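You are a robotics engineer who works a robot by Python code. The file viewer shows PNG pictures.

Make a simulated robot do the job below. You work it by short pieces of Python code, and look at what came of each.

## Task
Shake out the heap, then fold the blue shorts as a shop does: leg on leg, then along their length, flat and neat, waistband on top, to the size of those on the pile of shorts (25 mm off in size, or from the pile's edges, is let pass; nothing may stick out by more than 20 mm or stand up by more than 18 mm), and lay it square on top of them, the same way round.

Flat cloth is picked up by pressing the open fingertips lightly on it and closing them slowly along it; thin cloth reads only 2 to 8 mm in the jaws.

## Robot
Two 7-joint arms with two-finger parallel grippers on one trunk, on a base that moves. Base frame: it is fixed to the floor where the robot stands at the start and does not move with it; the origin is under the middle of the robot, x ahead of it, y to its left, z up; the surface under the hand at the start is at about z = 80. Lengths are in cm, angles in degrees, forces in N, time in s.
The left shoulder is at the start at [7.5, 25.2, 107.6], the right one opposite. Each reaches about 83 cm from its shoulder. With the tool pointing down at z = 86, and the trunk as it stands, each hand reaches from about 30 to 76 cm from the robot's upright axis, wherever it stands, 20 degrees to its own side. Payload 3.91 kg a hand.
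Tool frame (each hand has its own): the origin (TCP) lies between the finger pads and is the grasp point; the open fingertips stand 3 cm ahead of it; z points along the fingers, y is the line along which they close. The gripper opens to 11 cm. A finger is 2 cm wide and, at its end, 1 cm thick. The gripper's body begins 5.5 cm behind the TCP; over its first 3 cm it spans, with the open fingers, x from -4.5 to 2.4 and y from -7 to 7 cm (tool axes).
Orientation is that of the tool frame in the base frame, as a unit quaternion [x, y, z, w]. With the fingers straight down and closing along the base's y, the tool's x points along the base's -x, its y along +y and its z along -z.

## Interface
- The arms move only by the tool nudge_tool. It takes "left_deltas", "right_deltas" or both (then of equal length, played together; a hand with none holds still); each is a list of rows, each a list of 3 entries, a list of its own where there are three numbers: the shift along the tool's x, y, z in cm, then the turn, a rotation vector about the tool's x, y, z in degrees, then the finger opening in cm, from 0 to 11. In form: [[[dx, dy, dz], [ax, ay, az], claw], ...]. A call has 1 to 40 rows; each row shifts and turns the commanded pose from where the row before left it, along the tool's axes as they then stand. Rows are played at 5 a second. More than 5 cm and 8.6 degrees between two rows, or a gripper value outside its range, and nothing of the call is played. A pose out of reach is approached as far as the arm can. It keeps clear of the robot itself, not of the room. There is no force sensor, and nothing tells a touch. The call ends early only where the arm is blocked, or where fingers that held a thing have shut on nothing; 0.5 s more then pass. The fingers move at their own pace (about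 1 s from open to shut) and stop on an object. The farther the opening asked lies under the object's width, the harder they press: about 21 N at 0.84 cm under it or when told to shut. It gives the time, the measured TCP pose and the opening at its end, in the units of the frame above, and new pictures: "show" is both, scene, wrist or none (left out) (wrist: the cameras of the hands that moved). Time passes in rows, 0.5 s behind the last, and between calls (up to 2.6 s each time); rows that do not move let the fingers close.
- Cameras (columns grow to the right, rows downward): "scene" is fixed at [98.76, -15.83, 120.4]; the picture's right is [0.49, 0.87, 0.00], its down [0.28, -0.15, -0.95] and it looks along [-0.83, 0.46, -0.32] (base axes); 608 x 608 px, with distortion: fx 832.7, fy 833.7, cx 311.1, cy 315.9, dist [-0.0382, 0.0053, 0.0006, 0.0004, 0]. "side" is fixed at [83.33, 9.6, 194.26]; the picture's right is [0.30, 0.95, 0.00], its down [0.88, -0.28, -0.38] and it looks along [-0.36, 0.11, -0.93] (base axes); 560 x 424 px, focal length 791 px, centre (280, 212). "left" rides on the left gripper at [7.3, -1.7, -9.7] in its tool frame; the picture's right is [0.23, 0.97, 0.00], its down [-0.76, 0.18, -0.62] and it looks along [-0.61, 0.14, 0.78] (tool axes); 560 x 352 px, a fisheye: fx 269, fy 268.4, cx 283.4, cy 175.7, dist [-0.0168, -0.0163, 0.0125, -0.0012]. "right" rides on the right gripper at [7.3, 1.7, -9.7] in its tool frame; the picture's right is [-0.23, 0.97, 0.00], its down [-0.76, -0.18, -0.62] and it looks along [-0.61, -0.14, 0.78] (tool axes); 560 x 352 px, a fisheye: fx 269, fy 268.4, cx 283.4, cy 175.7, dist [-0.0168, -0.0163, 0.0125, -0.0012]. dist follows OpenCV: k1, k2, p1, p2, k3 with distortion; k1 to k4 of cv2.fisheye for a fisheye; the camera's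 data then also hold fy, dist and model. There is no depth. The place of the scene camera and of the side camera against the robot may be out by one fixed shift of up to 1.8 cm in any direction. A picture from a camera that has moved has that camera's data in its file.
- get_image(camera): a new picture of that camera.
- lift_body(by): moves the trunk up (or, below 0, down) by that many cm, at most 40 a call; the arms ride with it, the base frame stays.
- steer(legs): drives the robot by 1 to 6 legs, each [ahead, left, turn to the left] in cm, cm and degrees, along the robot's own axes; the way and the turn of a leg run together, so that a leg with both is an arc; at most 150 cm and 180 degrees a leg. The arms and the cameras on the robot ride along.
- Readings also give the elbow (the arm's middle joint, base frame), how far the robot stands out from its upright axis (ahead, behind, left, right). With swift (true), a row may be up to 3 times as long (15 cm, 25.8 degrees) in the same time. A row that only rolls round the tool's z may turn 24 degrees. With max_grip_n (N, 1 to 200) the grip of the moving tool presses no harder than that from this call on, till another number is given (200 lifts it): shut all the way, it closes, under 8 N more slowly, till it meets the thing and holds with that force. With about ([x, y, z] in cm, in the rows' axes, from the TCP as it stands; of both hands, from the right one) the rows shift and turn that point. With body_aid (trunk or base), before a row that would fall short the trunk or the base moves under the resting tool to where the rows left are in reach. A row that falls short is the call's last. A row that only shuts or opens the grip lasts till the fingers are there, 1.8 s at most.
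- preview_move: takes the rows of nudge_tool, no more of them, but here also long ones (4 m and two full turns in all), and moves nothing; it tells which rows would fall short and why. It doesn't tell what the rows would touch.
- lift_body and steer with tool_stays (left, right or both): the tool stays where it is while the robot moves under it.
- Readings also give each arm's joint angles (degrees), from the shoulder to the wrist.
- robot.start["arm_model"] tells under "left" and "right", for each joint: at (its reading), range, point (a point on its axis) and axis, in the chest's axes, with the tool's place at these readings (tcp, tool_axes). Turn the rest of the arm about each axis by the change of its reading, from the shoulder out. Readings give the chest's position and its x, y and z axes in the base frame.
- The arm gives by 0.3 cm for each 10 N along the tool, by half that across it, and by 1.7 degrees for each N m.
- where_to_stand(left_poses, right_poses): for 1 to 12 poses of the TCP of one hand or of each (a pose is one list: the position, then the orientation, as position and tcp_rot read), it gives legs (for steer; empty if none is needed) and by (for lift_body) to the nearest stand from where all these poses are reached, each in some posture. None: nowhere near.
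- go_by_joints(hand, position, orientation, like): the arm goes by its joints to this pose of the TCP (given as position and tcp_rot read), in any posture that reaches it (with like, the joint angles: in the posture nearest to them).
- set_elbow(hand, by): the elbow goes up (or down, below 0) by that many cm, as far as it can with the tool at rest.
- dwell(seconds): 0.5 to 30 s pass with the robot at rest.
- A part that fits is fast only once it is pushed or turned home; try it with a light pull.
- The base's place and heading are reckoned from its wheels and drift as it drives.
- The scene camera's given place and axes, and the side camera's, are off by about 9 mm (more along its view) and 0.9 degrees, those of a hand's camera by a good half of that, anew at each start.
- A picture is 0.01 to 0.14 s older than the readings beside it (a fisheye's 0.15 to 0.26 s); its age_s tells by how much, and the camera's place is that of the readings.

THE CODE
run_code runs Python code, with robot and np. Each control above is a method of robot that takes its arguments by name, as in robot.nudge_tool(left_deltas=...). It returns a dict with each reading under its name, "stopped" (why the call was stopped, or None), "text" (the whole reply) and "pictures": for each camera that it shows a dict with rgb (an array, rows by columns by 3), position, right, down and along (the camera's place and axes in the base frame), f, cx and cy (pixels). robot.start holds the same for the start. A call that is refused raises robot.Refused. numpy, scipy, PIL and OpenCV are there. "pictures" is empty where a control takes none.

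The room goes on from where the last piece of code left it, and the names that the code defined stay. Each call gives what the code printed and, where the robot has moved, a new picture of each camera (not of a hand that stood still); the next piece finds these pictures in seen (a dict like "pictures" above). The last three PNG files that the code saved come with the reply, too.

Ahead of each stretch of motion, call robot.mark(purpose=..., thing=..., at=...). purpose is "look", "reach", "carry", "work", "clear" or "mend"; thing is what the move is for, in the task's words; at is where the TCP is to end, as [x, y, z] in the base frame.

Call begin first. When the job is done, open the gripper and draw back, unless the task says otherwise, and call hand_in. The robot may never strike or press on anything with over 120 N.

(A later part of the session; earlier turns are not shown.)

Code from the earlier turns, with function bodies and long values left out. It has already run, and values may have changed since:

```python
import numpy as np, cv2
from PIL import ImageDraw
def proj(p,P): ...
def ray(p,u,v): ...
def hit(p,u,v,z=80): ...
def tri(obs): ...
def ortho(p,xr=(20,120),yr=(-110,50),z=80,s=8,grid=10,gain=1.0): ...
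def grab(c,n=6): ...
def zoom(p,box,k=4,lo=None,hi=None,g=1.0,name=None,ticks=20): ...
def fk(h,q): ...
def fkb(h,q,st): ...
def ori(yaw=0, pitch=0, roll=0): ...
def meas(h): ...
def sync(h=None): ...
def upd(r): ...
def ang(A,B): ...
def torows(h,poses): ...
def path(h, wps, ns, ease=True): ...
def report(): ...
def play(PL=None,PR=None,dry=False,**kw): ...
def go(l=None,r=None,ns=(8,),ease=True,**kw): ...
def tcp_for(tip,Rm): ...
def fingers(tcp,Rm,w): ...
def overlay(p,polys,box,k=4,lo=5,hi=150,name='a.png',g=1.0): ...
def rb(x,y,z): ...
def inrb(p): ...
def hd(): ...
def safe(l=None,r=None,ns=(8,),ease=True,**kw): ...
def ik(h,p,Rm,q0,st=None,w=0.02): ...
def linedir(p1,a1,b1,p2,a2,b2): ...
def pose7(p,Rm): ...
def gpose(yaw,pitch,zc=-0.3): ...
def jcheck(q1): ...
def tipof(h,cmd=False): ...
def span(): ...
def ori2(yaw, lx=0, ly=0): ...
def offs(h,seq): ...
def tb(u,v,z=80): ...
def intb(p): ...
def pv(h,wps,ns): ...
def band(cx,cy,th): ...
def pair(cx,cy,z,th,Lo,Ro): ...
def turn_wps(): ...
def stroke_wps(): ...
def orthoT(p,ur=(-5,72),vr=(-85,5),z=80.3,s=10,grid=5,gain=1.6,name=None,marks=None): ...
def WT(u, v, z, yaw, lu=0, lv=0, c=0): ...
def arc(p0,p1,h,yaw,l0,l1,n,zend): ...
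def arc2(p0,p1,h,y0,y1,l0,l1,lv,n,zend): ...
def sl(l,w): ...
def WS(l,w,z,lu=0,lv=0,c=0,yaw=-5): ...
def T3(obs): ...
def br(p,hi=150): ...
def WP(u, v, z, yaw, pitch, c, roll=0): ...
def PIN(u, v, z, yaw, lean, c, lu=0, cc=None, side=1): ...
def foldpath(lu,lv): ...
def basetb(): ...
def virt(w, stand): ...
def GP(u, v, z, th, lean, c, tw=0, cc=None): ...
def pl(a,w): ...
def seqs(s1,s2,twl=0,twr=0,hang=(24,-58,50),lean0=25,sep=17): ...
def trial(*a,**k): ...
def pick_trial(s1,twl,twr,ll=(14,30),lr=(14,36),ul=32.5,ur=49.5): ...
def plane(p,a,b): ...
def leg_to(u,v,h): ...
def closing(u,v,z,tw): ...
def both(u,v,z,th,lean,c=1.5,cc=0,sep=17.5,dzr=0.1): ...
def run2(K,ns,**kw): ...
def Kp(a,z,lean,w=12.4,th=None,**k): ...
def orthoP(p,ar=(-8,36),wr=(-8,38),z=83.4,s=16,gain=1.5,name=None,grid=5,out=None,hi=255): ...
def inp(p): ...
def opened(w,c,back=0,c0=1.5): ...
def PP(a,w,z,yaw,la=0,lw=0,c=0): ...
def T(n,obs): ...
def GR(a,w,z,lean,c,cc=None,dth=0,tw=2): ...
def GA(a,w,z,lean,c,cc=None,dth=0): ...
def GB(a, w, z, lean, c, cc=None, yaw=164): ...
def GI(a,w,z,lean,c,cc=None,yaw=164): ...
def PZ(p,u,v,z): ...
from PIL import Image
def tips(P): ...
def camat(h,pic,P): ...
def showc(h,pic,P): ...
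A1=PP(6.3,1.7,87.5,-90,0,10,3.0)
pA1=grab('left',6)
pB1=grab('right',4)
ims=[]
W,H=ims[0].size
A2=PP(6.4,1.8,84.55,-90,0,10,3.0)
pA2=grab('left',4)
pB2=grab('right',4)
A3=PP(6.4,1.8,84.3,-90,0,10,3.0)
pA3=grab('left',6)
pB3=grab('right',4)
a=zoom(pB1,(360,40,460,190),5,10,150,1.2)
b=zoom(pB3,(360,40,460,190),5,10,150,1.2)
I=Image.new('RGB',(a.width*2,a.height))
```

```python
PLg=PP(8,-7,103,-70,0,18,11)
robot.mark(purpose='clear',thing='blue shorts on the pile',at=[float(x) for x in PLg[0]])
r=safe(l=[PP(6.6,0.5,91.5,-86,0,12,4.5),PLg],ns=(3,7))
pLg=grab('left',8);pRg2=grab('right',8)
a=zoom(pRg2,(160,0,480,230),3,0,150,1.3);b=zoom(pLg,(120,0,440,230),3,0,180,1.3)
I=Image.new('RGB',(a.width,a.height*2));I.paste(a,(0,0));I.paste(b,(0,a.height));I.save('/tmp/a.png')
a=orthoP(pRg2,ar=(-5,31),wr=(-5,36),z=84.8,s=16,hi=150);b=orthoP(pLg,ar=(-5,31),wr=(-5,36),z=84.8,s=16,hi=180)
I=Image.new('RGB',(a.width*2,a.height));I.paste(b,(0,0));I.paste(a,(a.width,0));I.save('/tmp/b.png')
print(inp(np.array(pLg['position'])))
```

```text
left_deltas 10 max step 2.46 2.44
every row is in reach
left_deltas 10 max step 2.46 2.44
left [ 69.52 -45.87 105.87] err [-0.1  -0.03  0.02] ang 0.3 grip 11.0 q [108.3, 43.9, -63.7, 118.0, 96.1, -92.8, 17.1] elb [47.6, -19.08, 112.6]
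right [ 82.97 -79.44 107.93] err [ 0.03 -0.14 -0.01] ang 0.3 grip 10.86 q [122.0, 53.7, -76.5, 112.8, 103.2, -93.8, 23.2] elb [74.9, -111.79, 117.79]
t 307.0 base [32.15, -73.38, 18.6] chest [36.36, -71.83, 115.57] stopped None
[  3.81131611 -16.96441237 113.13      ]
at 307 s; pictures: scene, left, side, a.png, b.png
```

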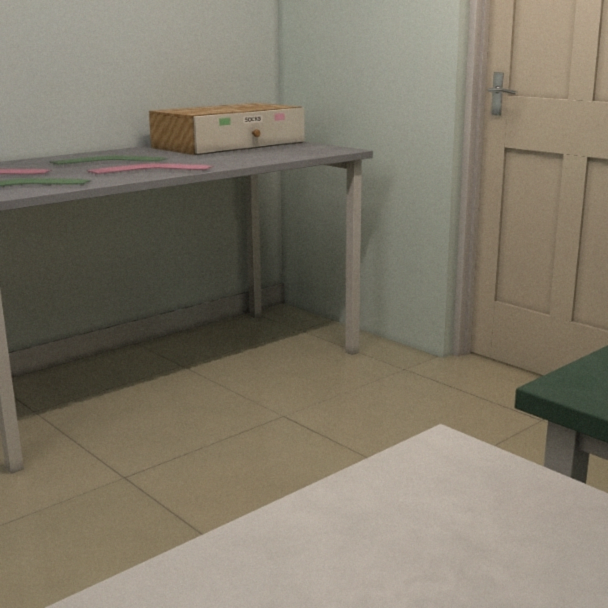

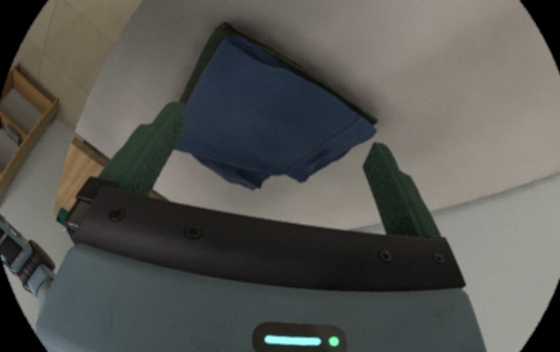

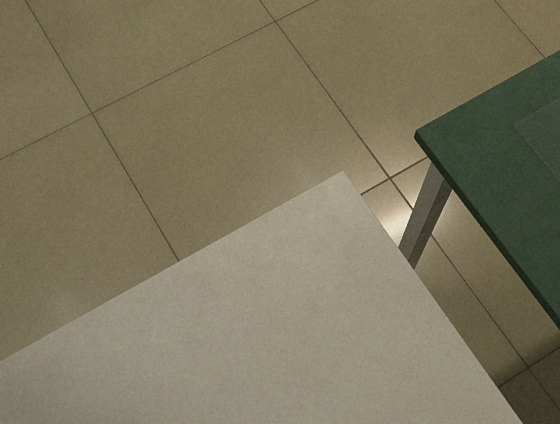

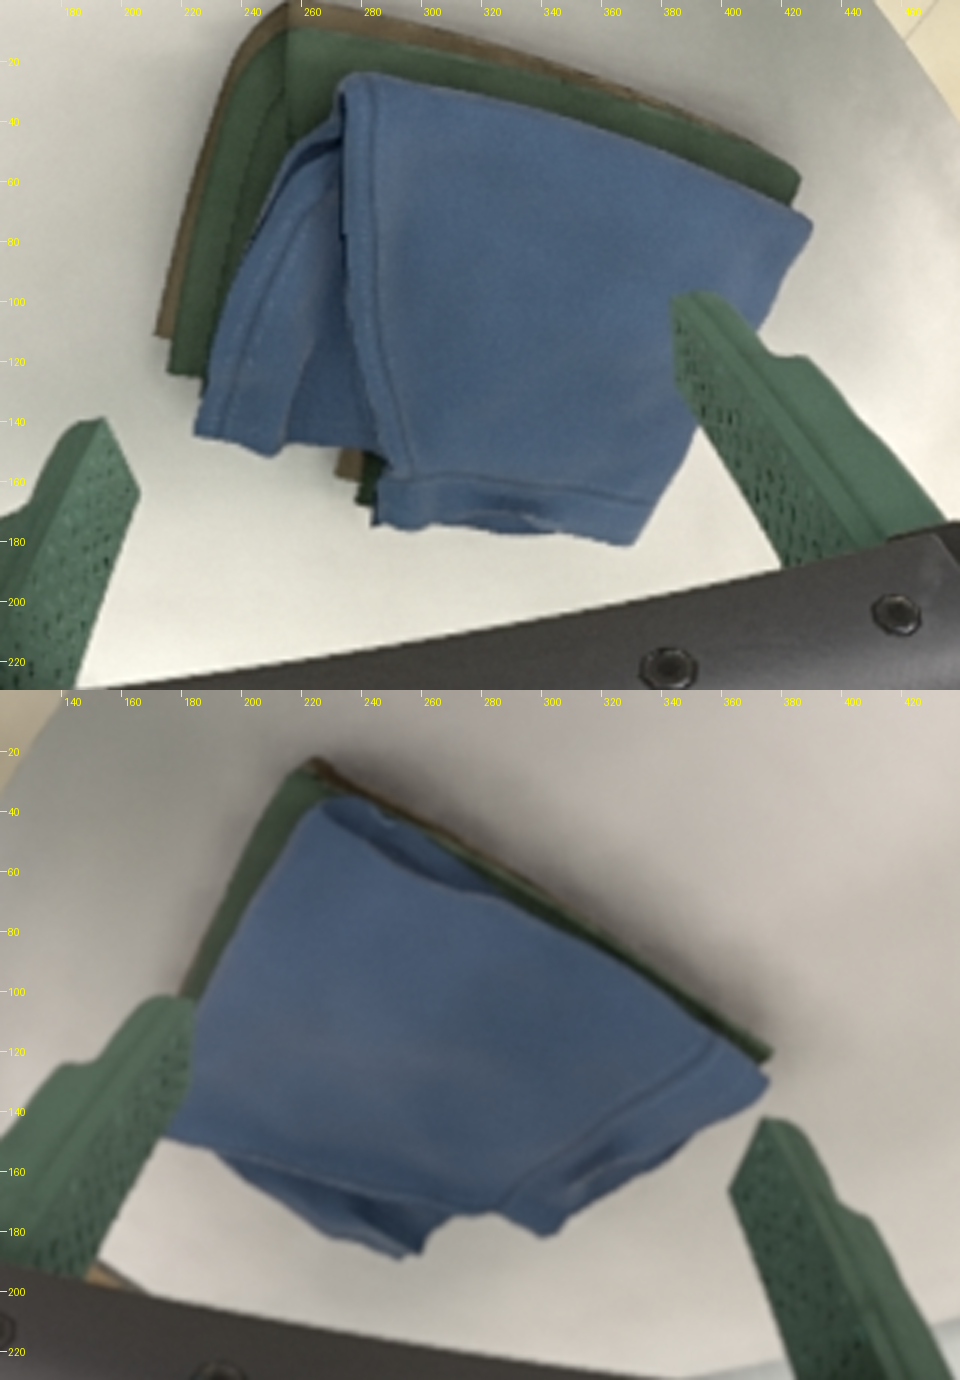

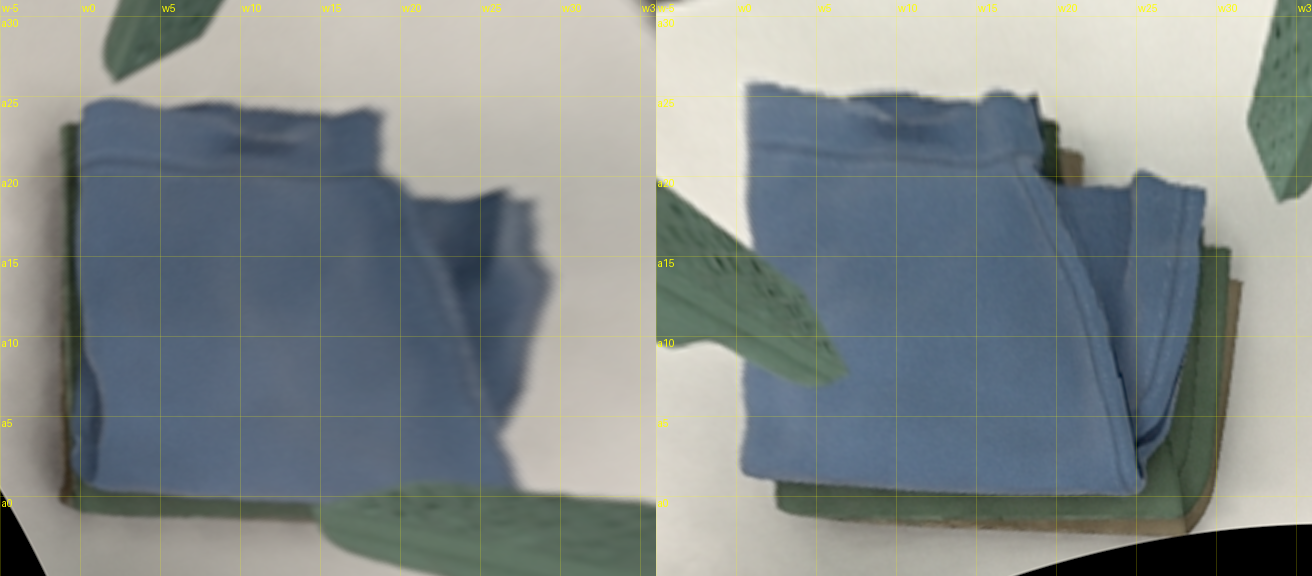

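Request:
hand_in()

```text
Handed in.
```

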